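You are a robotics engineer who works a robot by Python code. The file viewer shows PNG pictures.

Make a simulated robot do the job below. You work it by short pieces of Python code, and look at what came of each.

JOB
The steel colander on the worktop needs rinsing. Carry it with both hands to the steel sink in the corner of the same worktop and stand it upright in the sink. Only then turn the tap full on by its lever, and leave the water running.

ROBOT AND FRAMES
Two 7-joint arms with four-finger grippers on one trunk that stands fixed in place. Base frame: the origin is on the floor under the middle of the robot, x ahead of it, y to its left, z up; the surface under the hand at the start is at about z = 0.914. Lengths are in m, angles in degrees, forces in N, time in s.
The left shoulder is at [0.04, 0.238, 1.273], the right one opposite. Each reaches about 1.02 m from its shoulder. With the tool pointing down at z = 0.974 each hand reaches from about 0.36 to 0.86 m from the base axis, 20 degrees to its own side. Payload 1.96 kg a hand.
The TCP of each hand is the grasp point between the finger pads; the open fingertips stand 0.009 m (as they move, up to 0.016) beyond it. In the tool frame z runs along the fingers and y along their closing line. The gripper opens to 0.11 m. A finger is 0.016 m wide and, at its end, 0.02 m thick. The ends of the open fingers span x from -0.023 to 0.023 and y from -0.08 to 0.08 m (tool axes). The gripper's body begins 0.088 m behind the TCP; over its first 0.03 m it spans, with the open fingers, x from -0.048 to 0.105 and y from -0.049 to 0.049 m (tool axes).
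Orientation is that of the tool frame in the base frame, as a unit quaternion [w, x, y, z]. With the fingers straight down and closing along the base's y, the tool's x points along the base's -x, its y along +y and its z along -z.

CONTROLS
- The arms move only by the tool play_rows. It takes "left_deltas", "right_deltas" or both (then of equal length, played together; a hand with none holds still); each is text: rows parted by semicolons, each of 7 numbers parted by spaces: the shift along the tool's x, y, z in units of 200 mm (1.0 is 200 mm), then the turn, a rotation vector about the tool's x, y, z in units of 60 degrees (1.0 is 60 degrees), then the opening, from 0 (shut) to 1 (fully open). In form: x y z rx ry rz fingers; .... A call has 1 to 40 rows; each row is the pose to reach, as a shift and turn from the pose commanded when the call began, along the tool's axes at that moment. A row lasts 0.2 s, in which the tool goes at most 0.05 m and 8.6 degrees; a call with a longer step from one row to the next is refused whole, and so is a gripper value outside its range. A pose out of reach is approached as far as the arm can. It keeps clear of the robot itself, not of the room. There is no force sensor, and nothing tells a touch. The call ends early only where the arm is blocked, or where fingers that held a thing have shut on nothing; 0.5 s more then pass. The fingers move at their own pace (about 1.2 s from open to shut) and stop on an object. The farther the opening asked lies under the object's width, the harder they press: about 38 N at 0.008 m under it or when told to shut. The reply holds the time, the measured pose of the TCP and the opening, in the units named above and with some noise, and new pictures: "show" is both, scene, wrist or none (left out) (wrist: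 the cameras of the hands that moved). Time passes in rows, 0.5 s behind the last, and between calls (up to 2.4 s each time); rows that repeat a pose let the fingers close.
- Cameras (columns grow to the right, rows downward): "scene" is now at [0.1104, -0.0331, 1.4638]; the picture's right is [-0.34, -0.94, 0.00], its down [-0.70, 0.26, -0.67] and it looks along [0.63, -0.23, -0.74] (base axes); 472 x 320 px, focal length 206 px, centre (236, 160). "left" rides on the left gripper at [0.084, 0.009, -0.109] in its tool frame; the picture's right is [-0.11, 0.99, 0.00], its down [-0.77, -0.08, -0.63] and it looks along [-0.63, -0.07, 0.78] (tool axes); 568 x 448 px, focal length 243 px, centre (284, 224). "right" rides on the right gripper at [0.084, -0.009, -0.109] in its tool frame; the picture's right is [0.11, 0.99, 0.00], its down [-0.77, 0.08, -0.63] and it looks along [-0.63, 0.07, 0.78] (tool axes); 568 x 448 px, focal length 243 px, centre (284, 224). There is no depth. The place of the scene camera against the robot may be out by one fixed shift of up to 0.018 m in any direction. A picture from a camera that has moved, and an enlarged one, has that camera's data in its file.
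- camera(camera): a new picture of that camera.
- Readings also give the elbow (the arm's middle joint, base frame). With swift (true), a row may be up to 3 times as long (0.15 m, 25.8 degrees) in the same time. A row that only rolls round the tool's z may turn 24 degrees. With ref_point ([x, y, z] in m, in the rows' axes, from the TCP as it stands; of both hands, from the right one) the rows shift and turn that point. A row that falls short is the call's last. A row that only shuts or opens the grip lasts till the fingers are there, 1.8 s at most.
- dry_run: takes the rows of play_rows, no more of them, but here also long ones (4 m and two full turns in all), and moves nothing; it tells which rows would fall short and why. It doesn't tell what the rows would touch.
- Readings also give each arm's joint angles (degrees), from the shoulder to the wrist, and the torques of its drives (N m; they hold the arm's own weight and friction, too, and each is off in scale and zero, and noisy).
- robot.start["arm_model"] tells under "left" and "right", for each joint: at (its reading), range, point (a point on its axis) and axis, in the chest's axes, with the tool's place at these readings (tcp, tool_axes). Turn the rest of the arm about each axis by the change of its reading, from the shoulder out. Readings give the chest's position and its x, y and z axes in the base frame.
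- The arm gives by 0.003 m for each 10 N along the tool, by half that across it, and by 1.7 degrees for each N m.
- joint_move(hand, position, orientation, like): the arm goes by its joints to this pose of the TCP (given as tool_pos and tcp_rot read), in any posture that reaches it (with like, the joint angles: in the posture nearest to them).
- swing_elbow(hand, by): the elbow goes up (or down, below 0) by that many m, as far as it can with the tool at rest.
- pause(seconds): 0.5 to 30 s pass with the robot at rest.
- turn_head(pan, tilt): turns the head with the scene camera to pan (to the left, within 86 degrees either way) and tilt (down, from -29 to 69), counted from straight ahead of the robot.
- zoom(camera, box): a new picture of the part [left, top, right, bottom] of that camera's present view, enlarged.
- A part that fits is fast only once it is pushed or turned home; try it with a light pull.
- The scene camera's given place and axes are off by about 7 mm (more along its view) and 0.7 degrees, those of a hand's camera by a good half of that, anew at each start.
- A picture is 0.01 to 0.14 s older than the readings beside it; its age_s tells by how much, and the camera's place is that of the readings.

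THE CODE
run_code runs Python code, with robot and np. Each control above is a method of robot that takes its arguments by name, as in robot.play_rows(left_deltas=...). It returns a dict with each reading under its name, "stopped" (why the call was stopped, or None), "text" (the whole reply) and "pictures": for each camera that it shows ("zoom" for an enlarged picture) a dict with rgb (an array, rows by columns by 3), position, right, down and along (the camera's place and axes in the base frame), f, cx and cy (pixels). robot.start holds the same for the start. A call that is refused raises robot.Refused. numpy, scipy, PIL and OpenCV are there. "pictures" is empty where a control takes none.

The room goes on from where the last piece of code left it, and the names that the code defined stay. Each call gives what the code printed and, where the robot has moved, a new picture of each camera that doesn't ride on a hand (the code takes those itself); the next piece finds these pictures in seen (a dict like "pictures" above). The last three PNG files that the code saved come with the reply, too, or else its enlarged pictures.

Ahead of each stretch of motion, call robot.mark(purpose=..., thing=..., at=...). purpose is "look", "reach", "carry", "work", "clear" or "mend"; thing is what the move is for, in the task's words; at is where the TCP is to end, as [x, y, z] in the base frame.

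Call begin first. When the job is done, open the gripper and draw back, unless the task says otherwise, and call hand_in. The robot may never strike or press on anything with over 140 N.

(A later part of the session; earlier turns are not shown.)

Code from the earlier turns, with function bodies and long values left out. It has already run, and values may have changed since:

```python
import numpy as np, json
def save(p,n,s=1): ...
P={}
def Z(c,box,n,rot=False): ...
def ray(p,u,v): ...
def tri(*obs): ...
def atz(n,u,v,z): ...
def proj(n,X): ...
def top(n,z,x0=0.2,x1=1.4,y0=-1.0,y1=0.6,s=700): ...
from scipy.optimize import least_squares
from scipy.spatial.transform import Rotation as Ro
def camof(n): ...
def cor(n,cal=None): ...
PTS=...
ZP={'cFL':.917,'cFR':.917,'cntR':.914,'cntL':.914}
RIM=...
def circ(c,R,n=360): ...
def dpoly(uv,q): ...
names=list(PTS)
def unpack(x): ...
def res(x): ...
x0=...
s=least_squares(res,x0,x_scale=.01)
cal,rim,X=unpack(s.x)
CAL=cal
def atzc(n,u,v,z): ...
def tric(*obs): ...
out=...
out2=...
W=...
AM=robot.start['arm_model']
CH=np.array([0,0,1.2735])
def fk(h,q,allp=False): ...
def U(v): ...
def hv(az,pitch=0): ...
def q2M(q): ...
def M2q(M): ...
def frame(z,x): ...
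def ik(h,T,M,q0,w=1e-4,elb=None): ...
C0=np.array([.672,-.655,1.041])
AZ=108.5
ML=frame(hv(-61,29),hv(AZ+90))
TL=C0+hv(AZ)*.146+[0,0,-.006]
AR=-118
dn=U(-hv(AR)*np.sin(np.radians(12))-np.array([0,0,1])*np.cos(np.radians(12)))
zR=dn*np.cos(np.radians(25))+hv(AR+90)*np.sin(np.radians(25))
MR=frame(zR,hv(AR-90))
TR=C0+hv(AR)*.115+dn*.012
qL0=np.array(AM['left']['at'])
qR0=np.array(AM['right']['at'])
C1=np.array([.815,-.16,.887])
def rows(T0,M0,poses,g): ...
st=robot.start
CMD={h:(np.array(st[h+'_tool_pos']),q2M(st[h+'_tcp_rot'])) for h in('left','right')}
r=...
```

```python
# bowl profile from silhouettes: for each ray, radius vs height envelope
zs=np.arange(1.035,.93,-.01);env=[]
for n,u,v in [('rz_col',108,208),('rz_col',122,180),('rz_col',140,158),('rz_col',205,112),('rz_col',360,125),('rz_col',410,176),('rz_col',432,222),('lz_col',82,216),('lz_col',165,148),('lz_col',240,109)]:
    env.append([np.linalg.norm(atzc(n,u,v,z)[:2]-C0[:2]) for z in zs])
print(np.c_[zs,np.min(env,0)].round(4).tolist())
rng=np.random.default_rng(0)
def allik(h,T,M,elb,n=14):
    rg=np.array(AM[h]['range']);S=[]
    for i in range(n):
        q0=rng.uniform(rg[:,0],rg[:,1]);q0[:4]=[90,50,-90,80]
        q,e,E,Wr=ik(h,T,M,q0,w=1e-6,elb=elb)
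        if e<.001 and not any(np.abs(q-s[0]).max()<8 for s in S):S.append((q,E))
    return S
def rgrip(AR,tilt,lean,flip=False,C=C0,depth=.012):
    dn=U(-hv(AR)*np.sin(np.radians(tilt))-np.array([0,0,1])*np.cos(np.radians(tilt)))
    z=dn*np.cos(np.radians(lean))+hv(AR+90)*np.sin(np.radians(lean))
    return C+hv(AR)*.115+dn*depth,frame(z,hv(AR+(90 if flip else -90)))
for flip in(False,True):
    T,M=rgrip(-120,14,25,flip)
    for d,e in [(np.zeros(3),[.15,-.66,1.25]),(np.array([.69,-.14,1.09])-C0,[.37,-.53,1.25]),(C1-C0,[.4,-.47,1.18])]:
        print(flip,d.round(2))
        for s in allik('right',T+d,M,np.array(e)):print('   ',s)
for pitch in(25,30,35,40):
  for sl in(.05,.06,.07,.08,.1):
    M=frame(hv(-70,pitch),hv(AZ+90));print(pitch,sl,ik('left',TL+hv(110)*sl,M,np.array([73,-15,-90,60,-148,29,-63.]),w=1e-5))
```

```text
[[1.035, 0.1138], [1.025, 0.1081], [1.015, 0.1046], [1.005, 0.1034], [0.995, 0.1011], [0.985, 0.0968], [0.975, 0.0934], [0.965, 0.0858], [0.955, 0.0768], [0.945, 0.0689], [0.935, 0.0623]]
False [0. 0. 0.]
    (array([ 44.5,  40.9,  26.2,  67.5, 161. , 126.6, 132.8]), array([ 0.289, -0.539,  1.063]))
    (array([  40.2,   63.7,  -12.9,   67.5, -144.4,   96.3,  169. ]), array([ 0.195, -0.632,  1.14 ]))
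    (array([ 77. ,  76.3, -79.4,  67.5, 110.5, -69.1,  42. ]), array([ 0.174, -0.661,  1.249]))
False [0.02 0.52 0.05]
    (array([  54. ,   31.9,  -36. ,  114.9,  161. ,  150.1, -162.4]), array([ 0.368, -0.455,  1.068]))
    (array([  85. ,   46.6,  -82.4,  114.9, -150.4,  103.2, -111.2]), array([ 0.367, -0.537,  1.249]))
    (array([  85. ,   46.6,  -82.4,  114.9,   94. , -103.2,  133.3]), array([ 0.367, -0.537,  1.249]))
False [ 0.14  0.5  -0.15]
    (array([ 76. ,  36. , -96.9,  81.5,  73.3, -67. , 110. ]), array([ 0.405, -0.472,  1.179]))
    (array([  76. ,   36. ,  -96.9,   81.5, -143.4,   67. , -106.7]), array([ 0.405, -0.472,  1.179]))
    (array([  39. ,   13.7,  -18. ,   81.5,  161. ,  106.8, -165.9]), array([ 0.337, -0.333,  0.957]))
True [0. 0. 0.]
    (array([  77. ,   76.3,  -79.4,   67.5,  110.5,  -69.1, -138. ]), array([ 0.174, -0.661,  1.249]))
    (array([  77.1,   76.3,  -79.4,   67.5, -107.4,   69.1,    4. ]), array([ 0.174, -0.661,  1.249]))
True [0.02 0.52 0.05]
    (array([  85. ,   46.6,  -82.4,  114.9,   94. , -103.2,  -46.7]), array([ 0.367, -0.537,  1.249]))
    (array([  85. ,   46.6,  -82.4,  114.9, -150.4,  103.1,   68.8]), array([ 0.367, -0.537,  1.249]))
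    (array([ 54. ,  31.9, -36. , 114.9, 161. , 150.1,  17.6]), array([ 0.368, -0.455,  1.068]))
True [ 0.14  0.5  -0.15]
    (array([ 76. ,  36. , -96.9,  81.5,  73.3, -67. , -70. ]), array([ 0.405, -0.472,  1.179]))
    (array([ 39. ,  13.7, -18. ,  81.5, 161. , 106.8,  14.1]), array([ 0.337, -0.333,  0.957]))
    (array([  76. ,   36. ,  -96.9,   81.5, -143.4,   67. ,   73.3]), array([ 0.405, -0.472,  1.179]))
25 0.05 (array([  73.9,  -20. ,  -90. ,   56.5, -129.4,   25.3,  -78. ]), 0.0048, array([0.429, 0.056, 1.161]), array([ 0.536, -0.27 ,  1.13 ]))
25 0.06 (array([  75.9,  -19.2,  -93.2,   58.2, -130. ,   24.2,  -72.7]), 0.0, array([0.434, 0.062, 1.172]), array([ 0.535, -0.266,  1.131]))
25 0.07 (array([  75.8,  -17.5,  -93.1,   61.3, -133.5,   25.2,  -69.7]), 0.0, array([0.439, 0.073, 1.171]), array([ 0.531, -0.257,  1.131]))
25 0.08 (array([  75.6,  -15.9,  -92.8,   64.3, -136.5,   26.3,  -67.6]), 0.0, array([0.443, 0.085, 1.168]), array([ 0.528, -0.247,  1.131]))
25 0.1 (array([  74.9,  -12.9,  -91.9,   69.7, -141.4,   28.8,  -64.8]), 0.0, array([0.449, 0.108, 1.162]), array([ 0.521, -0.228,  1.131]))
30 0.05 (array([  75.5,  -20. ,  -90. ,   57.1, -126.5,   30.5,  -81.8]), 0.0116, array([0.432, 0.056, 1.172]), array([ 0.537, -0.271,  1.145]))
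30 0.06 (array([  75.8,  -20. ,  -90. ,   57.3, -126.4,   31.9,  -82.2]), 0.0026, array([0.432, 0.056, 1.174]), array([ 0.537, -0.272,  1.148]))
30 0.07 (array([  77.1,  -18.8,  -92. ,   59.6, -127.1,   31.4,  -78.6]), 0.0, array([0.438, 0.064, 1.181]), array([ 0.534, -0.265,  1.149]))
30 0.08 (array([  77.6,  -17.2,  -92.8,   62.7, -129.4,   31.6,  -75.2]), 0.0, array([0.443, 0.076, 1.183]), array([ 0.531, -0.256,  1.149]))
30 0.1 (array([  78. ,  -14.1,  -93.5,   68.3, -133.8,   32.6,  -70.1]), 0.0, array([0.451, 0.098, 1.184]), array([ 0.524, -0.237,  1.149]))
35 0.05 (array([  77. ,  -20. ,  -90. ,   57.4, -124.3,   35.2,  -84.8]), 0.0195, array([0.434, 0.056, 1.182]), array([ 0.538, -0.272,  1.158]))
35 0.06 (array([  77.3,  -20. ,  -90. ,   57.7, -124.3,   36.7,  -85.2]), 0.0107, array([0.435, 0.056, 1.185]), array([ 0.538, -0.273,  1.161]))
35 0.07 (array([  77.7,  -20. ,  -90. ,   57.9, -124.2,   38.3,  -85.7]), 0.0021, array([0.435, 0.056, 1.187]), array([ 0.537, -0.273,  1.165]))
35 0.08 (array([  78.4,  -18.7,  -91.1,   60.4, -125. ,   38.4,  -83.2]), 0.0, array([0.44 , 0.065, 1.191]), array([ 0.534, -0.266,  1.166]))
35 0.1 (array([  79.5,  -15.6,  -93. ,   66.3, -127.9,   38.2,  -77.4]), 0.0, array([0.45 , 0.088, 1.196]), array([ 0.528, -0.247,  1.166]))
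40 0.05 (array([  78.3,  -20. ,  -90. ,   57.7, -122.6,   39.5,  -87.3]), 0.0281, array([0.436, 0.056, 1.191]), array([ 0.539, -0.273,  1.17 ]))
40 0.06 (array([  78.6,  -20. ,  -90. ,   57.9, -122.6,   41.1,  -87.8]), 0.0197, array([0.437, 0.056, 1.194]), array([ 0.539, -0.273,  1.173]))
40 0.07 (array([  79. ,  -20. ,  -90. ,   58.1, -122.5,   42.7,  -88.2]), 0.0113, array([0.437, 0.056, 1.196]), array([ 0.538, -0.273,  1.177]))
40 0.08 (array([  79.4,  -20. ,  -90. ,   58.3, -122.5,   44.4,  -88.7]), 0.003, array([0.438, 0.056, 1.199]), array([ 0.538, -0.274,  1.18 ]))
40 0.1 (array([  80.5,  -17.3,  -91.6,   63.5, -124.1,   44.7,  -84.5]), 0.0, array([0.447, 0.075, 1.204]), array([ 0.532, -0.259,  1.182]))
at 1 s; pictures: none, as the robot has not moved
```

```python
def ik3(h,T,M,q0,j3):
    rg=np.array(AM[h]['range']);idx=[0,1,3,4,5,6]
    def full(x): q=np.zeros(7);q[idx]=x;q[2]=j3;return q
    def f(x):
        t,m=fk(h,full(x));return np.r_[(t-T)*10,Ro.from_matrix(M.T@m).as_rotvec()*2]
    s=least_squares(f,np.array(q0,float)[idx],method='lm');q=full(s.x)
    return q,np.linalg.norm(s.fun),min((q-rg[:,0]).min(),(rg[:,1]-q).min())
path=[C0,C0+hv(110)*.08,np.array([.66,-.4,1.08]),np.array([.70,-.16,1.08]),C1]
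for lean in(25,45):
    T,M=rgrip(-120,15,lean);print('lean',lean)
    for c in path:
        q=np.array([88,18,90,66,87,98,92.]);o=[]
        q,_,_=ik3('right',T+c-C0,M,q,90);qs=q.copy()
        for seq in (range(90,-10,-10),range(100,150,10)):
            q=qs.copy()
            for j3 in seq:
                q2,e,m=ik3('right',T+c-C0,M,q,j3)
                if e<1e-3:
                    q=q2
                    if m>0:o.append((j3,round(m)))
        print(c.round(2),sorted(o))
T,M=rgrip(-120,15,25);Tp=T-M[:,2]*.10
qg=ik('right',Tp,M,np.array([77,76,-79,67,110,-69,42.]))[0];print(qg)
for t in np.linspace(0,1,9):
    a,b,p=fk('right',qR0+(qg-qR0)*t,True);print(a.round(2),p[5].round(2),p[3].round(2))
```

```text
lean 25
[ 0.67 -0.66  1.04] [(30, 8), (40, 25), (50, 31), (60, 34), (70, 41), (80, 42), (90, 41), (100, 42), (110, 37), (120, 27), (130, 17), (140, 7)]
[ 0.64 -0.58  1.04] [(30, 14), (40, 11), (50, 10), (60, 17), (70, 27), (80, 31), (90, 31), (100, 31), (110, 34), (120, 27), (130, 17), (140, 7)]
[ 0.66 -0.4   1.08] [(10, 2), (60, 12), (70, 10), (80, 8), (90, 7), (100, 8), (110, 10), (120, 14), (130, 17), (140, 7)]
[ 0.7  -0.16  1.08] []
[ 0.82 -0.16  0.89] [(10, 3), (20, 10), (30, 5), (40, 0), (140, 0)]
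lean 45
[ 0.67 -0.66  1.04] [(50, 11), (60, 23), (70, 33), (80, 36), (90, 35), (100, 36), (110, 37), (120, 27), (130, 17), (140, 7)]
[ 0.64 -0.58  1.04] [(40, 5), (50, 20), (60, 31), (70, 29), (80, 26), (90, 25), (100, 26), (110, 29), (120, 27), (130, 17), (140, 7)]
[ 0.66 -0.4   1.08] [(20, 22), (30, 24), (40, 21), (50, 14), (60, 8), (70, 4), (80, 2), (90, 2), (100, 2), (110, 4), (120, 8), (130, 14), (140, 7)]
[ 0.7  -0.16  1.08] [(0, 18), (10, 6)]
[ 0.82 -0.16  0.89] []
[ 83.5  83.3 -75.5  76.4 113.9 -81.6  49.2]
[ 0.27 -0.63  1.19] [ 0.27 -0.63  1.42] [ 0.46 -0.35  1.38]
[ 0.13 -0.74  1.33] [ 0.23 -0.64  1.52] [ 0.44 -0.41  1.37]
[ 0.05 -0.76  1.54] [ 0.22 -0.62  1.6 ] [ 0.41 -0.47  1.35]
[ 0.08 -0.68  1.76] [ 0.25 -0.58  1.65] [ 0.38 -0.52  1.34]
[ 0.24 -0.57  1.88] [ 0.32 -0.56  1.67] [ 0.34 -0.56  1.32]
[ 0.47 -0.5   1.84] [ 0.4  -0.56  1.64] [ 0.3  -0.6   1.31]
[ 0.66 -0.52  1.65] [ 0.47 -0.59  1.56] [ 0.25 -0.63  1.29]
[ 0.7  -0.63  1.37] [ 0.49 -0.66  1.44] [ 0.19 -0.66  1.28]
[ 0.57 -0.75  1.12] [ 0.46 -0.75  1.32] [ 0.12 -0.67  1.27]
at 1 s; pictures: none, as the robot has not moved
```

```python
Z('scene',[200,60,400,130],'s1_cup')
robot.mark(purpose='look',thing='room around the colander',at=[0.2668,-0.6346,1.1945])
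r=robot.turn_head(pan=-52,tilt=22); p=r['pictures']['scene']; P['scene2']=p
save(p,'scene2.png',2.5)
Z('scene',[60,50,280,135],'s2_cup')
```

```text
s1_cup (320, 472, 3) 485.0 85.0 313.4
s2_cup (320, 472, 3) 440.9 377.6 304.8
at 3 s; pictures: scene, s1_cup.png, scene2.png, s2_cup.png
```

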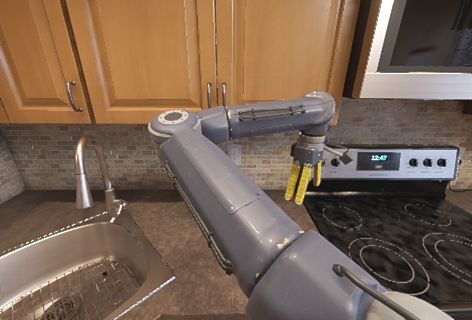

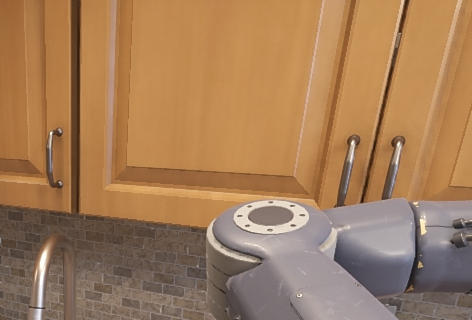

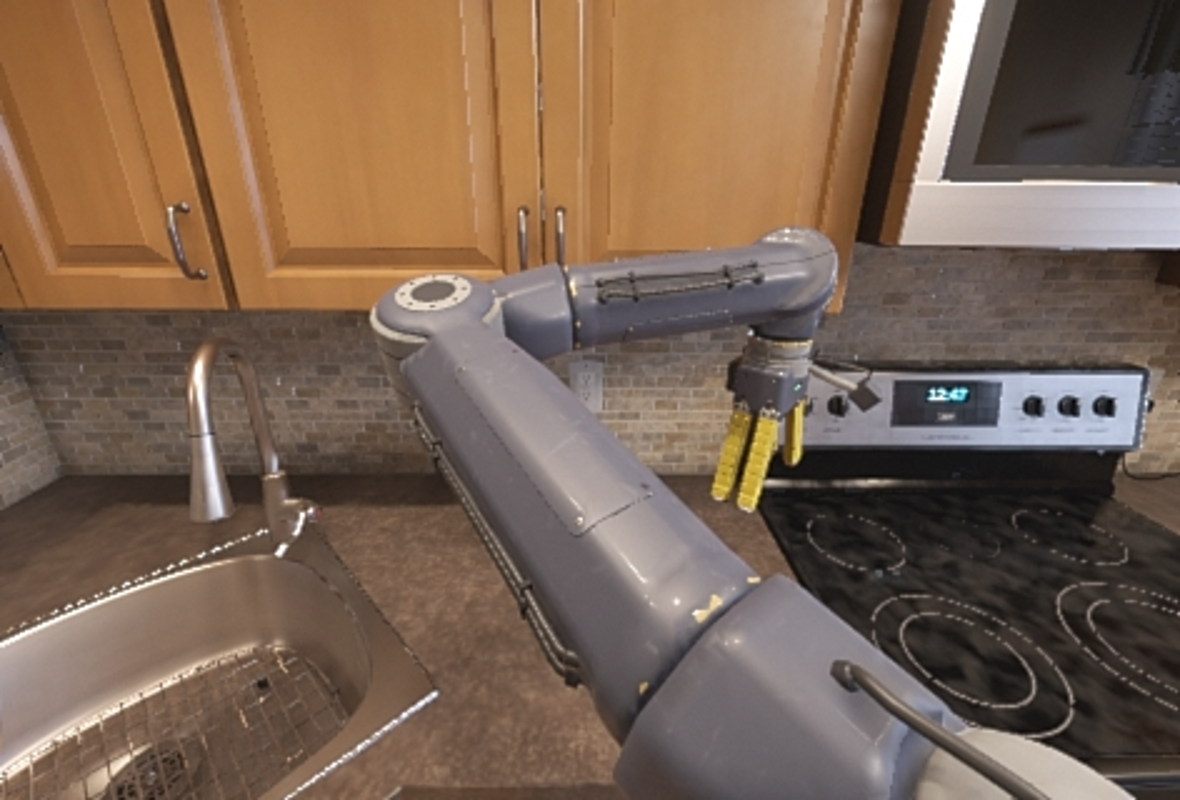

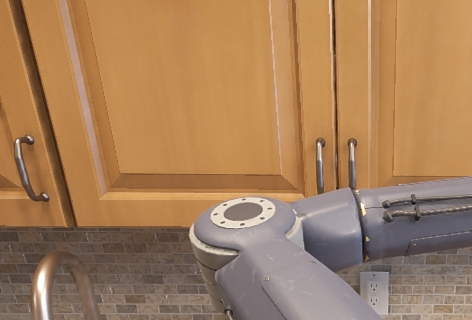

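```python
nW=np.array([-.648,.762,0]);pW=np.array([.7816,-.8326,0])
for ob in [(('s1_cup',354,140),('s2_cup',320.5,142)),(('s1_cup',398,141),('s2_cup',352.5,142)),(('s1_cup',78,213),('s2_cup',77,227)),(('s1_cup',127,166),('s2_cup',120,173)),(('s1_cup',59,184),('s2_cup',44,197))]:
    x,e=tric(*ob);print(x,e,nW@(x-pW))
def atwall(n,u,v,d):
    o,r=ray(cor(n),u,v);return (o+r*(d-nW@(o-pW))/(nW@r)).round(3)
print(atwall('scene2',842/2.5,312/2.5,.33),atwall('scene2',898/2.5,245/2.5,.41))
Z('scene',[65,128,145,232],'s2_tap');Z('scene',[98,188,136,226],'s2_lever')
```

```text
[ 0.5897 -0.5793  1.4844] [0.0006, 0.0006] 0.3173658
[ 0.5606 -0.6181  1.4845] [0.0006, 0.0006] 0.306657
[ 0.9156 -0.3421  1.3492] [0.0011, 0.0011] 0.286929
[ 0.8216 -0.386   1.4366] [0.0002, 0.0002] 0.3143892
[ 0.9275 -0.3117  1.3986] [0.0005, 0.0005] 0.3023826
[ 0.252 -0.85   1.358] [ 0.195 -0.794  1.455]
s2_tap (320, 472, 3) 632.4 639.1 98.5
s2_lever (320, 472, 3) 1730.7 1238.1 -235.8
at 3 s; pictures: s2_tap.png, s2_lever.png
```

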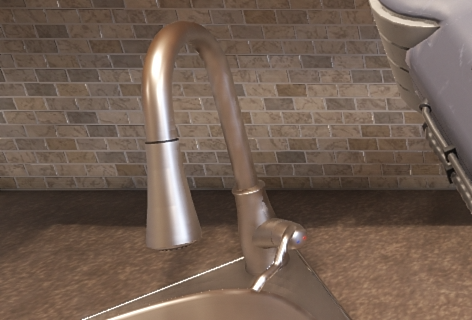

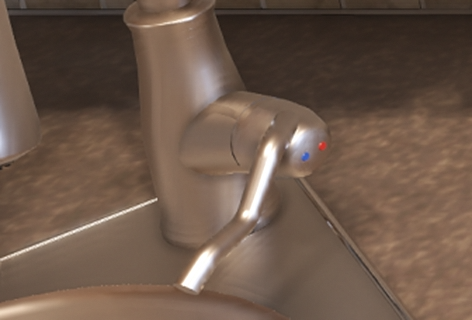

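```python
print('spout',tric(('sz_lever',62,78),('s1_tap',195,240),('s2_tap',175,246)),tric(('sz_tap',184,117),('s1_tap',203.5,140.5),('s2_tap',162,140.5)))
def fkb(h,Q):
    m=AM[h];N=len(Q);R=np.tile(np.eye(3),(N,1,1));t=np.zeros((N,3));pts=[]
    for i in range(7):
        p=np.array(m['point'][i]);a=U(m['axis'][i]);pts.append(R@p+t+CH)
        th=np.radians(Q[:,i]-m['at'][i]);K=np.array([[0,-a[2],a[1]],[a[2],0,-a[0]],[-a[1],a[0],0]])
        Ri=np.eye(3)+np.sin(th)[:,None,None]*K+(1-np.cos(th))[:,None,None]*(K@K)
        t=t+np.einsum('nij,nj->ni',R,p-Ri@p);R=R@Ri
    return R@np.array(m['tcp'])+t+CH,R@np.array(m['tool_axes']).T,pts
def spheres(h,Q):
    T,M,p=fkb(h,Q);S,E,Wr=p[1],p[3],p[5]
    L=[((S+E)/2,.07),(E,.075),((E+Wr)/2,.06),(Wr,.065)]
    for v,r in [((0,0,-.11),.065),((.09,0,-.11),.035),((0,.065,0),.03),((0,-.065,0),.03)]:L.append((T+M@np.array(v),r))
    return np.stack([l[0] for l in L],1),np.array([l[1] for l in L]),T
tW=np.array([.762,.648,0])
def sd2(*a):
    a=np.stack(a);return np.linalg.norm(np.maximum(a,0),axis=0)+np.minimum(a.max(0),0)
def segd(X,a,b):
    a=np.array(a);d=np.array(b)-a;t=np.clip((X-a)@d/(d@d),0,1);return np.linalg.norm(X-a-t[...,None]*d,axis=-1)
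def clear(X,r):
    d=(X-pW)@nW;z=X[...,2];s=(X-np.array([.24,-.8,0]))@tW
    o=dict(cup=sd2(d-.365,1.345-z),mic=sd2(d-.46,1.44-z,s),wall=d,top=sd2(d-.665,z-.92),top2=sd2(.46-X[...,0],z-.92),
      col=sd2(np.linalg.norm(X[...,:2]-C0[:2],axis=-1)-.15,z-1.02),tap=segd(X,[.845,-.235,1.08],[.86,-.25,1.33])-.03,
      larm=np.minimum(segd(X,[.444,.047,1.17],[.444,.047,1.4]),segd(X,[.44,.39,1.39],[.444,.047,1.4]))-.08,body=segd(X,[0.02,0,.5],[0.02,0,1.55])-.13)
    return {k:v-r for k,v in o.items()}
ts=np.linspace(0,1,17)[:,None]
def evalpath(V):
    L=0;pen=0;info=[]
    for a,b in zip(V[:-1],V[1:]):
        X,r,T=spheres('right',a+(b-a)*ts);c=clear(X,r)
        dev=segd(T,T[0],T[-1]+1e-6);sink=min(T[0,2],T[-1,2])-T[:,2]
        l=np.linalg.norm(np.diff(T,axis=0),axis=1).sum();L+=l+.003*np.linalg.norm(b-a)
        pen+=sum((np.maximum(.06-v,0)**2).sum() for v in c.values())+(np.maximum(dev-.16,0)**2).sum()+(np.maximum(sink-.03,0)**2).sum()
        info.append((round(l,2),dev.max().round(3),sink.max().round(3),{k:float(v.min().round(3)) for k,v in c.items()}))
    return L,pen,info
from scipy.optimize import minimize
TR,MR=rgrip(-120,15,28);TRp=TR-MR[:,2]*.075+np.array([-.10,.10,0.0])
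qg,e,E,Wr=ik('right',TRp,MR,np.array([70,66,-65,80,100,-85,60.]));print(TRp,qg,e,E,Wr)
rg=np.array(AM['right']['range']);best={}
import time;t0=time.time()
for nv in(1,2):
  for tr in range(3):
    x0=np.concatenate([qR0+(qg-qR0)*(i+1)/(nv+1)+np.array([-45,0,0,0,0,0,0])+rng.normal(0,12,7) for i in range(nv)])
    def f(x):
        L,p,_=evalpath([qR0]+list(x.reshape(-1,7)*50)+[qg]);return L+400*p
    s=minimize(f,x0/50,method='L-BFGS-B',bounds=list(zip((rg[:,0]+10)/50,(rg[:,1]-10)/50))*nv,options=dict(maxiter=60))
    V=[qR0]+list(s.x.reshape(-1,7)*50)+[qg]
    print(nv,round(s.fun,2),[(v.round(0).tolist(),fk('right',v)[0].round(2)) for v in V[1:-1]],time.time()-t0)
    if nv not in best or s.fun<best[nv][0]:best[nv]=(s.fun,V)
  print(evalpath(best[nv][1]))
```

```text
spout (array([ 0.8272, -0.2249,  1.101 ]), [0.0009, 0.0013, 0.0005]) (array([ 0.8652, -0.2486,  1.2051]), [0.0015, 0.0015, 0.0004])
[ 0.4769902  -0.64914106  1.09337353] [ 70.   97.9 -70.6 109.6 101.5 -68.9  67.7] 0.0 [ 0.016 -0.681  1.294] [ 0.358 -0.641  1.288]
1 4.98 [([58.0, 8.0, -24.0, 134.0, 65.0, 133.0, 86.0], array([ 0.51, -0.33,  1.42]))] 0.7349846363067627
1 4.98 [([58.0, 8.0, -24.0, 134.0, 65.0, 133.0, 86.0], array([ 0.51, -0.33,  1.42]))] 1.6413373947143555
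1 4.98 [([58.0, 8.0, -24.0, 134.0, 65.0, 133.0, 86.0], array([ 0.51, -0.33,  1.42]))] 2.5705325603485107
(np.float64(2.7481912806499693), np.float64(0.00559192085838918), [(np.float64(0.61), np.float64(0.169), np.float64(0.0), {'cup': 0.052, 'mic': 0.06, 'wall': 0.405, 'top': 0.074, 'top2': 0.077, 'col': 0.215, 'tap': 0.254, 'larm': 0.053, 'body': 0.138}), (np.float64(1.03), np.float64(0.169), np.float64(0.0), {'cup': 0.015, 'mic': 0.107, 'wall': 0.286, 'top': 0.074, 'top2': 0.077, 'col': 0.042, 'tap': 0.148, 'larm': 0.053, 'body': 0.138})])
2 3.28 [([58.0, 20.0, 5.0, 134.0, 44.0, 150.0, 38.0], array([ 0.38, -0.57,  1.37])), ([-21.0, 137.0, -64.0, 134.0, 56.0, 129.0, 64.0], array([ 0.38, -0.57,  1.25]))] 6.923656463623047
2 3.35 [([61.0, 13.0, 18.0, 117.0, 25.0, 127.0, 17.0], array([ 0.31, -0.58,  1.36])), ([-17.0, 137.0, -67.0, 133.0, 59.0, 123.0, 27.0], array([ 0.37, -0.58,  1.25]))] 11.368125915527344
2 3.26 [([56.0, 23.0, 3.0, 134.0, 40.0, 154.0, 21.0], array([ 0.37, -0.57,  1.36])), ([-21.0, 137.0, -63.0, 134.0, 65.0, 125.0, 47.0], array([ 0.39, -0.59,  1.24]))] 14.402866840362549
(np.float64(2.200683525905071), np.float64(0.002654173428638832), [(np.float64(0.31), np.float64(0.097), np.float64(0.0), {'cup': 0.054, 'mic': 0.062, 'wall': 0.405, 'top': 0.079, 'top2': 0.092, 'col': 0.148, 'tap': 0.308, 'larm': 0.241, 'body': 0.172}), (np.float64(0.22), np.float64(0.033), np.float64(0.0), {'cup': 0.059, 'mic': 0.06, 'wall': 0.406, 'top': 0.059, 'top2': 0.092, 'col': 0.147, 'tap': 0.38, 'larm': 0.251, 'body': 0.182}), (np.float64(0.24), np.float64(0.044), np.float64(0.024), {'cup': 0.015, 'mic': 0.095, 'wall': 0.286, 'top': 0.083, 'top2': 0.086, 'col': 0.058, 'tap': 0.431, 'larm': 0.413, 'body': 0.208})])
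at 3 s; pictures: none, as the robot has not moved
```

```python
TR,MR=rgrip(-120,15,35,depth=.014);TRp=TR-MR[:,2]*.07+np.array([-.04,.02,0.0])
qg,e,E,Wr=ik('right',TRp,MR,np.array([70,66,-70,80,100,-70,60.]),elb=np.array([.1,-.67,1.22]));print(TRp,qg,e,E,Wr)
def evalpath(V,lastfree=True):
    L=0;pen=0;info=[]
    for i,(a,b) in enumerate(zip(V[:-1],V[1:])):
        Q=a+(b-a)*ts;X,r,T=spheres('right',Q);c=clear(X,r)
        dev=segd(T,T[0],T[-1]+1e-6);sink=min(T[0,2],T[-1,2])-T[:,2]
        l=np.linalg.norm(np.diff(T,axis=0),axis=1).sum();L+=l+.003*np.linalg.norm(b-a)
        if i<len(V)-2: pen+=sum((np.maximum(.06-v,0)**2).sum() for v in c.values())+(np.maximum(dev-.15,0)**2).sum()+(np.maximum(sink-.03,0)**2).sum()
        info.append((float(round(l,2)),float(dev.max().round(3)),float(sink.max().round(3)),{k:float(v.min().round(3)) for k,v in c.items()}))
    return L,pen,info
best={}
for nv in(2,3):
  for tr in range(5):
    seeds=[[56,20,3,130,50,130,30],[10,100,-40,130,60,90,50],[60,110,-70,120,90,-45,60]]
    x0=np.concatenate([np.array(v)+rng.normal(0,15,7) for v in (seeds if nv==3 else [[[56,20,3,130,50,130,30],[30,50,-10,130,60,110,40]][tr%2],seeds[2]])])
    bd=list(zip((rg[:,0]+8)/50,(rg[:,1]-8)/50))*nv;bd[-2]=(-3,-40/50)
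    def f(x):
        L,p,_=evalpath([qR0]+list(x.reshape(-1,7)*50)+[qg]);return L+1000*p
    s=minimize(f,x0/50,method='L-BFGS-B',bounds=bd,options=dict(maxiter=70))
    V=[qR0]+list(s.x.reshape(-1,7)*50)+[qg]
    print(nv,round(s.fun,2),[(v.round(0).tolist(),fk('right',v)[0].round(2)) for v in V[1:-1]])
    if nv not in best or s.fun<best[nv][0]:best[nv]=(s.fun,V)
  for i in evalpath(best[nv][1])[2]:print(i)
```

```text
[ 0.53412008 -0.72423229  1.08286385] [ 78.8  92.7 -81.   95.   96.9 -59.8  56.7] 0.0 [ 0.052 -0.682  1.276] [ 0.397 -0.701  1.263]
2 2.52 [([59.0, 0.0, -5.0, 118.0, 33.0, 91.0, 42.0], array([ 0.39, -0.4 ,  1.49])), ([31.0, 102.0, -21.0, 127.0, 104.0, -40.0, 55.0], array([ 0.51, -0.44,  1.27]))]
2 2.47 [([63.0, -12.0, 18.0, 122.0, 40.0, 54.0, 39.0], array([ 0.35, -0.47,  1.52])), ([35.0, 82.0, -2.0, 127.0, 95.0, -40.0, 54.0], array([ 0.53, -0.37,  1.41]))]
2 2.51 [([58.0, -3.0, -1.0, 118.0, 34.0, 74.0, 38.0], array([ 0.39, -0.39,  1.52])), ([44.0, 89.0, -22.0, 126.0, 96.0, -40.0, 61.0], array([ 0.54, -0.39,  1.33]))]
2 2.45 [([64.0, -12.0, 22.0, 125.0, 43.0, 66.0, 35.0], array([ 0.33, -0.51,  1.45])), ([36.0, 75.0, 10.0, 116.0, 120.0, -40.0, 61.0], array([ 0.51, -0.42,  1.51]))]
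2 2.44 [([62.0, -11.0, 19.0, 125.0, 44.0, 43.0, 24.0], array([ 0.35, -0.46,  1.53])), ([38.0, 80.0, 15.0, 127.0, 79.0, -40.0, 36.0], array([ 0.46, -0.43,  1.58]))]
(0.47, 0.108, 0.0, {'cup': 0.054, 'mic': 0.063, 'wall': 0.405, 'top': 0.111, 'top2': 0.101, 'col': 0.281, 'tap': 0.267, 'larm': 0.071, 'body': 0.099})
(0.24, 0.083, 0.0, {'cup': 0.06, 'mic': 0.099, 'wall': 0.425, 'top': 0.06, 'top2': 0.07, 'col': 0.147, 'tap': 0.302, 'larm': 0.071, 'body': 0.099})
(0.64, 0.115, 0.0, {'cup': -0.075, 'mic': 0.094, 'wall': 0.19, 'top': 0.116, 'top2': 0.116, 'col': 0.045, 'tap': 0.288, 'larm': 0.34, 'body': 0.26})
3 2.21 [([58.0, 17.0, 3.0, 118.0, 30.0, 132.0, 31.0], array([ 0.36, -0.55,  1.38])), ([13.0, 100.0, -48.0, 114.0, 42.0, 98.0, 52.0], array([ 0.45, -0.51,  1.29])), ([72.0, 102.0, -79.0, 115.0, 77.0, -40.0, 52.0], array([ 0.5 , -0.64,  1.11]))]
3 2.21 [([58.0, 17.0, 3.0, 119.0, 29.0, 132.0, 31.0], array([ 0.36, -0.54,  1.38])), ([15.0, 98.0, -47.0, 114.0, 43.0, 98.0, 53.0], array([ 0.45, -0.51,  1.3 ])), ([72.0, 102.0, -79.0, 115.0, 74.0, -40.0, 55.0], array([ 0.5 , -0.65,  1.11]))]
3 2.21 [([58.0, 17.0, 2.0, 121.0, 32.0, 133.0, 30.0], array([ 0.37, -0.55,  1.38])), ([13.0, 102.0, -53.0, 117.0, 50.0, 90.0, 45.0], array([ 0.46, -0.51,  1.25])), ([74.0, 102.0, -79.0, 117.0, 84.0, -40.0, 52.0], array([ 0.5 , -0.61,  1.12]))]
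3 2.21 [([58.0, 16.0, 1.0, 124.0, 35.0, 134.0, 26.0], array([ 0.37, -0.54,  1.39])), ([12.0, 103.0, -52.0, 118.0, 50.0, 98.0, 49.0], array([ 0.45, -0.53,  1.27])), ([76.0, 103.0, -81.0, 116.0, 83.0, -40.0, 53.0], array([ 0.49, -0.63,  1.12]))]
3 2.78 [([103.0, 21.0, 7.0, 126.0, 18.0, 125.0, 22.0], array([ 0.1 , -0.52,  1.5 ])), ([99.0, 83.0, -56.0, 120.0, 35.0, 97.0, 32.0], array([ 0.16, -0.42,  1.65])), ([99.0, 113.0, -59.0, 136.0, 92.0, -40.0, 50.0], array([ 0.38, -0.5 ,  1.45]))]
(0.33, 0.099, 0.0, {'cup': 0.054, 'mic': 0.061, 'wall': 0.405, 'top': 0.081, 'top2': 0.087, 'col': 0.166, 'tap': 0.3, 'larm': 0.241, 'body': 0.168})
(0.27, 0.069, 0.0, {'cup': 0.06, 'mic': 0.096, 'wall': 0.397, 'top': 0.06, 'top2': 0.085, 'col': 0.128, 'tap': 0.302, 'larm': 0.251, 'body': 0.168})
(0.29, 0.075, 0.0, {'cup': 0.06, 'mic': 0.096, 'wall': 0.256, 'top': 0.148, 'top2': 0.153, 'col': 0.06, 'tap': 0.355, 'larm': 0.413, 'body': 0.258})
(0.09, 0.001, 0.0, {'cup': 0.017, 'mic': 0.119, 'wall': 0.192, 'top': 0.116, 'top2': 0.116, 'col': 0.045, 'tap': 0.42, 'larm': 0.494, 'body': 0.258})
at 3 s; pictures: none, as the robot has not moved
```

```python
V=[qR0,np.array([58,17,2,121,32,133,30.]),np.array([13,102,-53,117,50,90,45.]),np.array([75,101,-80,115,87,-46,54.])]
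for i in evalpath(V+[qg])[2]:print(i)
def show(r,hs=('left','right')):
    print('t',r.get('time'),'stopped',r['stopped'])
    for h in hs:
        print(h,r.get(h+'_tool_pos'),r.get(h+'_tcp_rot'),'w',r.get(h+'_width'),'q',r.get(h+'_joint angles'),'tau',r.get(h+'_joint torques'),'elb',r.get(h+'_elbow'))
robot.mark(purpose='reach',thing='steel colander',at=[float(v) for v in TR.round(3)])
for q in V[1:]:
    T,M=fk('right',q)
    r=robot.joint_move(hand='right',position=[float(v) for v in T],orientation=M2q(M),like=[float(v) for v in q]);show(r,['right']);CMD['right']=(T,M)
    if r['stopped'] or np.abs(np.array(r['right_joint angles'])-q).max()>6: print('DEVIATES',r['text']);break
LAST=r
def cam(c,n,s=2):
    p=robot.camera(camera=c)['pictures'][c];P[n]=p;save(p,n+'.png',s);return p
cam('right','r1');
```

```text
(0.33, 0.1, 0.0, {'cup': 0.054, 'mic': 0.06, 'wall': 0.405, 'top': 0.082, 'top2': 0.088, 'col': 0.166, 'tap': 0.301, 'larm': 0.238, 'body': 0.168})
(0.33, 0.082, 0.0, {'cup': 0.062, 'mic': 0.093, 'wall': 0.391, 'top': 0.061, 'top2': 0.085, 'col': 0.134, 'tap': 0.306, 'larm': 0.238, 'body': 0.168})
(0.24, 0.064, 0.0, {'cup': 0.055, 'mic': 0.093, 'wall': 0.276, 'top': 0.131, 'top2': 0.137, 'col': 0.041, 'tap': 0.355, 'larm': 0.416, 'body': 0.258})
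(0.11, 0.001, 0.0, {'cup': 0.017, 'mic': 0.119, 'wall': 0.192, 'top': 0.116, 'top2': 0.116, 'col': 0.042, 'tap': 0.409, 'larm': 0.494, 'body': 0.259})
Traceback (most recent call last):
  File "code17", line 10, in <module>
    r=robot.joint_move(hand='right',position=[float(v) for v in T],orientation=M2q(M),like=[float(v) for v in q]);show(r,['right']);CMD['right']=(T,M)
Refused: it found no way there; nothing moved
at 3 s; pictures: scene
```

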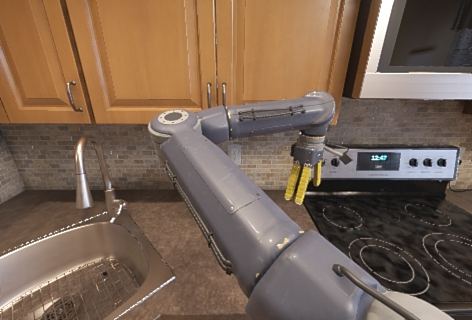

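```python
for q in V[1:]:
    T,M=fk('right',q);print(T.round(3),M.T.round(2).tolist())
    print(robot.dry_run(right_deltas=rows(*CMD['right'],[(T,M)],1))['text'])
ps=[fk('right',a+(b-a)*t) for a,b in zip(V[:-1],V[1:]) for t in np.linspace(0,1,9)[1:]]
print(robot.dry_run(right_deltas=rows(*CMD['right'],ps,1))['text'])
ps=[(TRp,MR)]+[(TR+c-C0,MR) for c in path]
print(robot.dry_run(right_deltas=rows(*CMD['right'],ps,1))['text'])
```

```text
[ 0.365 -0.541  1.386] [[-0.91, 0.38, 0.16], [-0.09, 0.19, -0.98], [-0.41, -0.9, -0.14]]
every row is in reach
[ 0.458 -0.514  1.246] [[-0.25, 0.91, -0.33], [-0.65, 0.09, 0.75], [0.71, 0.4, 0.57]]
every row is in reach
[ 0.497 -0.625  1.104] [[-0.64, 0.34, -0.68], [0.23, 0.94, 0.26], [0.73, 0.01, -0.68]]
every row is in reach
right hand would fall short: row 14, 15, 16 (row 14: joint 3, 6 at its end (1 is at the shoulder); short by 0.005 m and 32.0 degrees; another posture of the arm reaches the last pose)
right hand would fall short: row 5, 6 (row 5: the arm would meet the robot's body; short by 0.086 m and 0.0 degrees; another posture of the arm reaches the last pose)
at 3 s; pictures: scene
```

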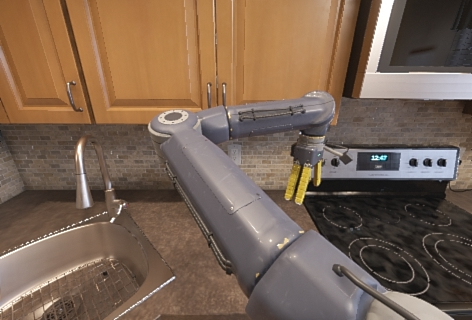

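```python
def evalpath(V):
    L=0;pen=0;info=[]
    for i,(a,b) in enumerate(zip(V[:-1],V[1:])):
        Q=a+(b-a)*ts;X,r,T=spheres('right',Q);c=clear(X,r)
        dev=segd(T,T[0],T[-1]+1e-6);sink=min(T[0,2],T[-1,2])-np.minimum(T[:,2],X[:,[1,3],2].min(1))
        l=np.linalg.norm(np.diff(T,axis=0),axis=1).sum();L+=l+.003*np.linalg.norm(b-a)
        if i<len(V)-2: pen+=sum((np.maximum(.06-v,0)**2).sum() for v in c.values())+(np.maximum(dev-.15,0)**2).sum()+(np.maximum(sink-.02,0)**2).sum()
        info.append((float(round(l,2)),float(dev.max().round(3)),float(sink.max().round(3)),{k:float(v.min().round(3)) for k,v in c.items()}))
    return L,pen,info
best={}
for nv in(2,3):
  for tr in range(4):
    seeds=[[70,20,3,130,50,130,30],[40,100,-20,130,60,140,50],[60,110,-70,120,90,-45,60]]
    x0=np.concatenate([np.array(v)+rng.normal(0,15,7) for v in (seeds if nv==3 else [seeds[tr%2],seeds[2]])])
    bd=list(zip((rg[:,0]+8)/50,(rg[:,1]-8)/50))*nv;bd[-2]=(-3,-40/50)
    def f(x):
        L,p,_=evalpath([qR0]+list(x.reshape(-1,7)*50)+[qg]);return L+1000*p
    s=minimize(f,x0/50,method='L-BFGS-B',bounds=bd,options=dict(maxiter=70))
    V2=[qR0]+list(s.x.reshape(-1,7)*50)+[qg]
    print(nv,round(s.fun,2),[(v.round(0).tolist(),fk('right',v)[0].round(2)) for v in V2[1:-1]])
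    if nv not in best or s.fun<best[nv][0]:best[nv]=(s.fun,V2)
  for i in evalpath(best[nv][1])[2]:print(i)
X_,r_,T_=spheres('right',V[0]+(V[1]-V[0])*ts[::2]);print(np.c_[T_,X_[:,1],X_[:,3],X_[:,5]].round(2))
```

```text
2 2.76 [([73.0, 7.0, -23.0, 113.0, 18.0, 142.0, 55.0], array([ 0.42, -0.36,  1.5 ])), ([25.0, 101.0, -33.0, 121.0, 83.0, -40.0, 59.0], array([ 0.52, -0.53,  1.12]))]
2 3.65 [([74.0, 80.0, -44.0, 136.0, -35.0, 156.0, 16.0], array([ 0.1 , -0.41,  1.41])), ([75.0, 68.0, -76.0, 136.0, 11.0, -40.0, 54.0], array([ 0.59, -0.21,  1.25]))]
2 2.77 [([73.0, 8.0, -24.0, 122.0, 27.0, 146.0, 40.0], array([ 0.43, -0.37,  1.5 ])), ([48.0, 106.0, -50.0, 123.0, 103.0, -40.0, 47.0], array([ 0.48, -0.53,  1.17]))]
2 3.62 [([41.0, 75.0, -27.0, 136.0, -31.0, 156.0, 38.0], array([ 0.15, -0.42,  1.38])), ([60.0, 65.0, -58.0, 136.0, 50.0, -40.0, 58.0], array([ 0.56, -0.18,  1.2 ]))]
(0.55, 0.137, 0.02, {'cup': 0.054, 'mic': 0.059, 'wall': 0.405, 'top': 0.18, 'top2': 0.18, 'col': 0.244, 'tap': 0.274, 'larm': 0.06, 'body': 0.149})
(0.72, 0.151, 0.021, {'cup': 0.06, 'mic': 0.096, 'wall': 0.322, 'top': 0.109, 'top2': 0.127, 'col': 0.06, 'tap': 0.191, 'larm': 0.06, 'body': 0.149})
(0.2, 0.005, 0.0, {'cup': 0.017, 'mic': 0.096, 'wall': 0.192, 'top': 0.116, 'top2': 0.116, 'col': 0.037, 'tap': 0.336, 'larm': 0.414, 'body': 0.258})
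3 2.64 [([73.0, 3.0, 30.0, 136.0, 37.0, 156.0, 20.0], array([ 0.37, -0.56,  1.31])), ([27.0, 67.0, -63.0, 136.0, 94.0, 125.0, 35.0], array([ 0.5 , -0.46,  1.06])), ([59.0, 98.0, -64.0, 118.0, 119.0, -40.0, 49.0], array([ 0.5 , -0.5 ,  1.12]))]
3 2.68 [([83.0, 7.0, 46.0, 132.0, 13.0, 126.0, 23.0], array([ 0.18, -0.53,  1.26])), ([71.0, 93.0, -61.0, 132.0, 10.0, 113.0, 49.0], array([ 0.2 , -0.37,  1.47])), ([76.0, 108.0, -74.0, 134.0, 66.0, -40.0, 60.0], array([ 0.46, -0.54,  1.21]))]
3 2.59 [([77.0, 7.0, 53.0, 127.0, 28.0, 140.0, 20.0], array([ 0.27, -0.6 ,  1.2 ])), ([50.0, 105.0, -72.0, 129.0, 25.0, 138.0, 47.0], array([ 0.28, -0.53,  1.43])), ([76.0, 103.0, -83.0, 114.0, 77.0, -40.0, 59.0], array([ 0.5 , -0.66,  1.11]))]
3 14.3 [([-21.0, 68.0, -13.0, 136.0, 73.0, 156.0, 142.0], array([ 0.34, -0.63,  1.05])), ([29.0, 104.0, -79.0, 136.0, 76.0, 101.0, 68.0], array([ 0.4 , -0.56,  1.2 ])), ([78.0, 105.0, -86.0, 119.0, 106.0, -40.0, 65.0], array([ 0.46, -0.57,  1.09]))]
(0.04, 0.009, 0.0, {'cup': 0.054, 'mic': 0.066, 'wall': 0.405, 'top': 0.201, 'top2': 0.201, 'col': 0.226, 'tap': 0.283, 'larm': 0.209, 'body': 0.163})
(0.59, 0.15, 0.021, {'cup': 0.1, 'mic': 0.065, 'wall': 0.424, 'top': 0.182, 'top2': 0.187, 'col': 0.16, 'tap': 0.284, 'larm': 0.209, 'body': 0.163})
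(0.54, 0.145, 0.0, {'cup': 0.059, 'mic': 0.129, 'wall': 0.252, 'top': 0.142, 'top2': 0.142, 'col': 0.061, 'tap': 0.368, 'larm': 0.385, 'body': 0.256})
(0.08, 0.002, 0.0, {'cup': 0.017, 'mic': 0.119, 'wall': 0.192, 'top': 0.116, 'top2': 0.116, 'col': 0.045, 'tap': 0.434, 'larm': 0.494, 'body': 0.258})
[[ 0.27 -0.63  1.19  0.46 -0.35  1.38  0.27 -0.63  1.42  0.18 -0.63  1.3 ]
 [ 0.25 -0.65  1.23  0.46 -0.35  1.34  0.27 -0.62  1.45  0.17 -0.62  1.34]
 [ 0.23 -0.66  1.26  0.47 -0.36  1.31  0.28 -0.59  1.48  0.17 -0.61  1.38]
 [ 0.23 -0.65  1.3   0.47 -0.36  1.27  0.3  -0.56  1.5   0.18 -0.58  1.41]
 [ 0.24 -0.65  1.33  0.46 -0.36  1.23  0.33 -0.52  1.5   0.2  -0.55  1.43]
 [ 0.26 -0.63  1.36  0.46 -0.36  1.19  0.36 -0.48  1.5   0.23 -0.52  1.45]
 [ 0.29 -0.61  1.38  0.45 -0.37  1.15  0.4  -0.43  1.49  0.26 -0.48  1.45]
 [ 0.33 -0.58  1.39  0.43 -0.37  1.11  0.43 -0.39  1.46  0.3  -0.45  1.44]
 [ 0.37 -0.54  1.39  0.42 -0.37  1.08  0.46 -0.34  1.42  0.33 -0.41  1.42]]
at 3 s; pictures: none, as the robot has not moved
```

```python
V=[qR0,np.array([77,7,53,127,28,140,20.]),np.array([50,105,-72,129,25,138,47.]),np.array([76,102,-82,114,80,-43,58.])]
x0=np.r_[V[2],V[3]];bd=list(zip((rg[:,0]+8)/50,(rg[:,1]-8)/50))*2;bd[-2]=(-3,-40/50)
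s=minimize(f,x0/50,method='L-BFGS-B',bounds=bd,options=dict(maxiter=70));print(s.fun,(s.x*50).round(0))
def jm(Vs):
    global LAST
    for q in Vs:
        T,M=fk('right',q)
        try: r=robot.joint_move(hand='right',position=[float(v) for v in T],orientation=M2q(M),like=[float(v) for v in q])
        except robot.Refused as e: print('refused',q,e);return False
        show(r,['right']);CMD['right']=(T,M);LAST=r
        if r['stopped'] or np.abs(np.array(r['right_joint angles'])-q).max()>6: print('DEVIATES',r['text']);return False
    return True
VB=[qR0,np.array([73,7,-23,113,18,142,55.]),np.array([25,101,-33,121,83,-40,59.])]
for i in evalpath(VB+[qg])[2]:print(i)
robot.mark(purpose='reach',thing='steel colander',at=[float(v) for v in TR.round(3)])
print(jm(VB[1:]))
```

```text
3.7211666321269448 [ 100.  114. -102.  136.  -23.  156.   40.   99.  109.  -88.  136.   74.
  -40.   59.]
(0.54, 0.138, 0.021, {'cup': 0.054, 'mic': 0.058, 'wall': 0.405, 'top': 0.179, 'top2': 0.179, 'col': 0.241, 'tap': 0.274, 'larm': 0.064, 'body': 0.15})
(0.72, 0.153, 0.021, {'cup': 0.056, 'mic': 0.095, 'wall': 0.318, 'top': 0.109, 'top2': 0.127, 'col': 0.061, 'tap': 0.192, 'larm': 0.064, 'body': 0.15})
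(0.19, 0.005, 0.0, {'cup': 0.017, 'mic': 0.095, 'wall': 0.192, 'top': 0.116, 'top2': 0.116, 'col': 0.038, 'tap': 0.34, 'larm': 0.42, 'body': 0.258})
refused [ 73.   7. -23. 113.  18. 142.  55.] it found no way there; nothing moved
False
at 3 s; pictures: scene
```

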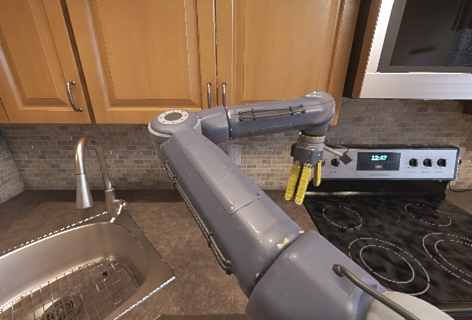

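```python
for i in evalpath(V+[qg])[2]:print(i)
print(jm(V[1:]))
```

```text
(0.04, 0.009, 0.0, {'cup': 0.054, 'mic': 0.066, 'wall': 0.405, 'top': 0.2, 'top2': 0.2, 'col': 0.224, 'tap': 0.284, 'larm': 0.211, 'body': 0.164})
(0.59, 0.148, 0.023, {'cup': 0.099, 'mic': 0.063, 'wall': 0.424, 'top': 0.182, 'top2': 0.187, 'col': 0.159, 'tap': 0.285, 'larm': 0.211, 'body': 0.164})
(0.54, 0.147, 0.0, {'cup': 0.056, 'mic': 0.127, 'wall': 0.258, 'top': 0.142, 'top2': 0.142, 'col': 0.058, 'tap': 0.362, 'larm': 0.384, 'body': 0.256})
(0.09, 0.001, 0.0, {'cup': 0.017, 'mic': 0.119, 'wall': 0.192, 'top': 0.116, 'top2': 0.116, 'col': 0.045, 'tap': 0.426, 'larm': 0.494, 'body': 0.258})
t 4.6 stopped None
right [0.2687, -0.5971, 1.2004] [-0.047, 0.217, 0.96, -0.168] w 0.1103 q [77.2, 6.8, 53.1, 127.0, 28.3, 139.4, 20.4] tau [23.4, 3.54, -9.0, -1.56, 0.07, -0.29, 0.17] elb [0.47, -0.3165, 1.1963]
refused [ 50. 105. -72. 129.  25. 138.  47.] it found no way there; nothing moved
False
at 5 s; pictures: scene
```

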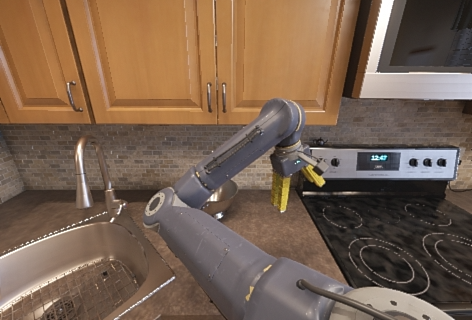

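```python
def evalpath(V,dv=.07):
    L=0;pen=0;info=[]
    for i,(a,b) in enumerate(zip(V[:-1],V[1:])):
        Q=a+(b-a)*ts;X,r,T=spheres('right',Q);c=clear(X,r)
        dev=segd(T,T[0],T[-1]+1e-6);sink=min(T[0,2],T[-1,2])-T[:,2]
        l=np.linalg.norm(np.diff(T,axis=0),axis=1).sum();L+=l+.003*np.linalg.norm(b-a)
        if i<len(V)-2: pen+=sum((np.maximum(.06-v,0)**2).sum() for v in c.values())+(np.maximum(dev-dv,0)**2).sum()+(np.maximum(sink-.02,0)**2).sum()
        info.append((float(round(l,2)),float(dev.max().round(3)),float(sink.max().round(3)),{k:float(v.min().round(3)) for k,v in c.items()}))
    return L,pen,info
qc=np.array(LAST['right_joint angles'])
x0=np.r_[[50,25,0,128,40,140,30],[13,102,-53,117,50,90,45],[75,101,-80,115,87,-46,54]];bd=list(zip((rg[:,0]+14)/50,(rg[:,1]-14)/50))*3;bd[-2]=(-3,-42/50)
def f(x):
    L,p,_=evalpath([qc]+list(x.reshape(-1,7)*50)+[qg]);return L+1000*p
s=minimize(f,x0/50,method='L-BFGS-B',bounds=bd,options=dict(maxiter=90));V=[qc]+list((s.x.reshape(-1,7)*50).round(0))
for v,i in zip(V[1:]+[qg],evalpath(V+[qg])[2]):print(v,fk('right',v)[0].round(2),fk('right',v)[1][:,2].round(2),i)
```

```text
[ 51.  30.  -9. 120.  20. 150.  37.] [ 0.37 -0.54  1.37] [-0.48 -0.88  0.05] (0.26, 0.068, 0.0, {'cup': 0.091, 'mic': 0.105, 'wall': 0.453, 'top': 0.061, 'top2': 0.094, 'col': 0.144, 'tap': 0.284, 'larm': 0.21, 'body': 0.164})
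[  2. 113. -54. 110.  40. 106.  57.] [ 0.43 -0.57  1.26] [0.73 0.5  0.48] (0.2, 0.036, 0.0, {'cup': 0.061, 'mic': 0.072, 'wall': 0.376, 'top': 0.058, 'top2': 0.094, 'col': 0.115, 'tap': 0.296, 'larm': 0.245, 'body': 0.191})
[ 77. 104. -82. 116.  80. -42.  55.] [ 0.49 -0.65  1.12] [ 0.78 -0.05 -0.62] (0.2, 0.039, 0.0, {'cup': 0.058, 'mic': 0.072, 'wall': 0.264, 'top': 0.154, 'top2': 0.154, 'col': 0.063, 'tap': 0.413, 'larm': 0.478, 'body': 0.248})
[ 78.8  92.7 -81.   95.   96.9 -59.8  56.7] [ 0.53 -0.72  1.08] [ 0.6  -0.1  -0.79] (0.1, 0.002, 0.0, {'cup': 0.017, 'mic': 0.117, 'wall': 0.192, 'top': 0.116, 'top2': 0.116, 'col': 0.045, 'tap': 0.431, 'larm': 0.494, 'body': 0.257})
at 5 s; pictures: none, as the robot has not moved
```

```python
def follow(V):
    for b in V[1:]:
        for it in range(4):
            a=np.array(LAST['right_joint angles']);ok=False
            for fr in(1,.7,.45):
                t0=LAST['time']
                ok=jm([a+(b-a)*fr])
                if ok or LAST['time']!=t0:break
            if not ok:return False
            if fr==1:break
            if it==1:return False
    return True
print(follow(V))
```

```text
refused [ 51.  30.  -9. 120.  20. 150.  37.] it found no way there; nothing moved
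t 7.5 stopped None
right [0.3104, -0.5868, 1.3594] [-0.129, 0.259, 0.773, -0.564] w 0.1103 q [90.8, -23.2, 62.6, 121.9, 34.0, 53.9, 106.3] tau [25.12, 1.07, -11.52, -2.74, -0.29, -1.15, 0.06] elb [0.4584, -0.0923, 1.2958]
DEVIATES time: 7.5
left_tool_pos: [0.4426, 0.0468, 1.1725]
left_tcp_rot: [0.0, 0.191, 0.982, -0.001]
left_width: 0.1101
left_joint angles: [105.9, 24.5, -88.0, 118.8, -108.8, 110.1, -143.1]
left_joint torques: [25.04, -0.5, 9.96, -4.67, 0.19, -0.06, -0.06]
left_elbow: [0.4415, 0.3914, 1.3882]
right_tool_pos: [0.3104, -0.5868, 1.3594]
right_tcp_rot: [-0.129, 0.259, 0.773, -0.564]
right_width: 0.1103
right_joint angles: [90.8, -23.2, 62.6, 121.9, 34.0, 53.9, 106.3]
right_joint torques: [25.12, 1.07, -11.52, -2.74, -0.29, -1.15, 0.06]
right_elbow: [0.4584, -0.0923, 1.2958]
chest position: [-0.0003, 0.0005, 1.2737]
chest axes: [[1.0, 0.0, -0.0001], [0.0, 1.0, 0.0], [0.0001, 0.0, 1.0]]
head pan, tilt: [-52.0, 22.0]
False
at 8 s; pictures: scene
```

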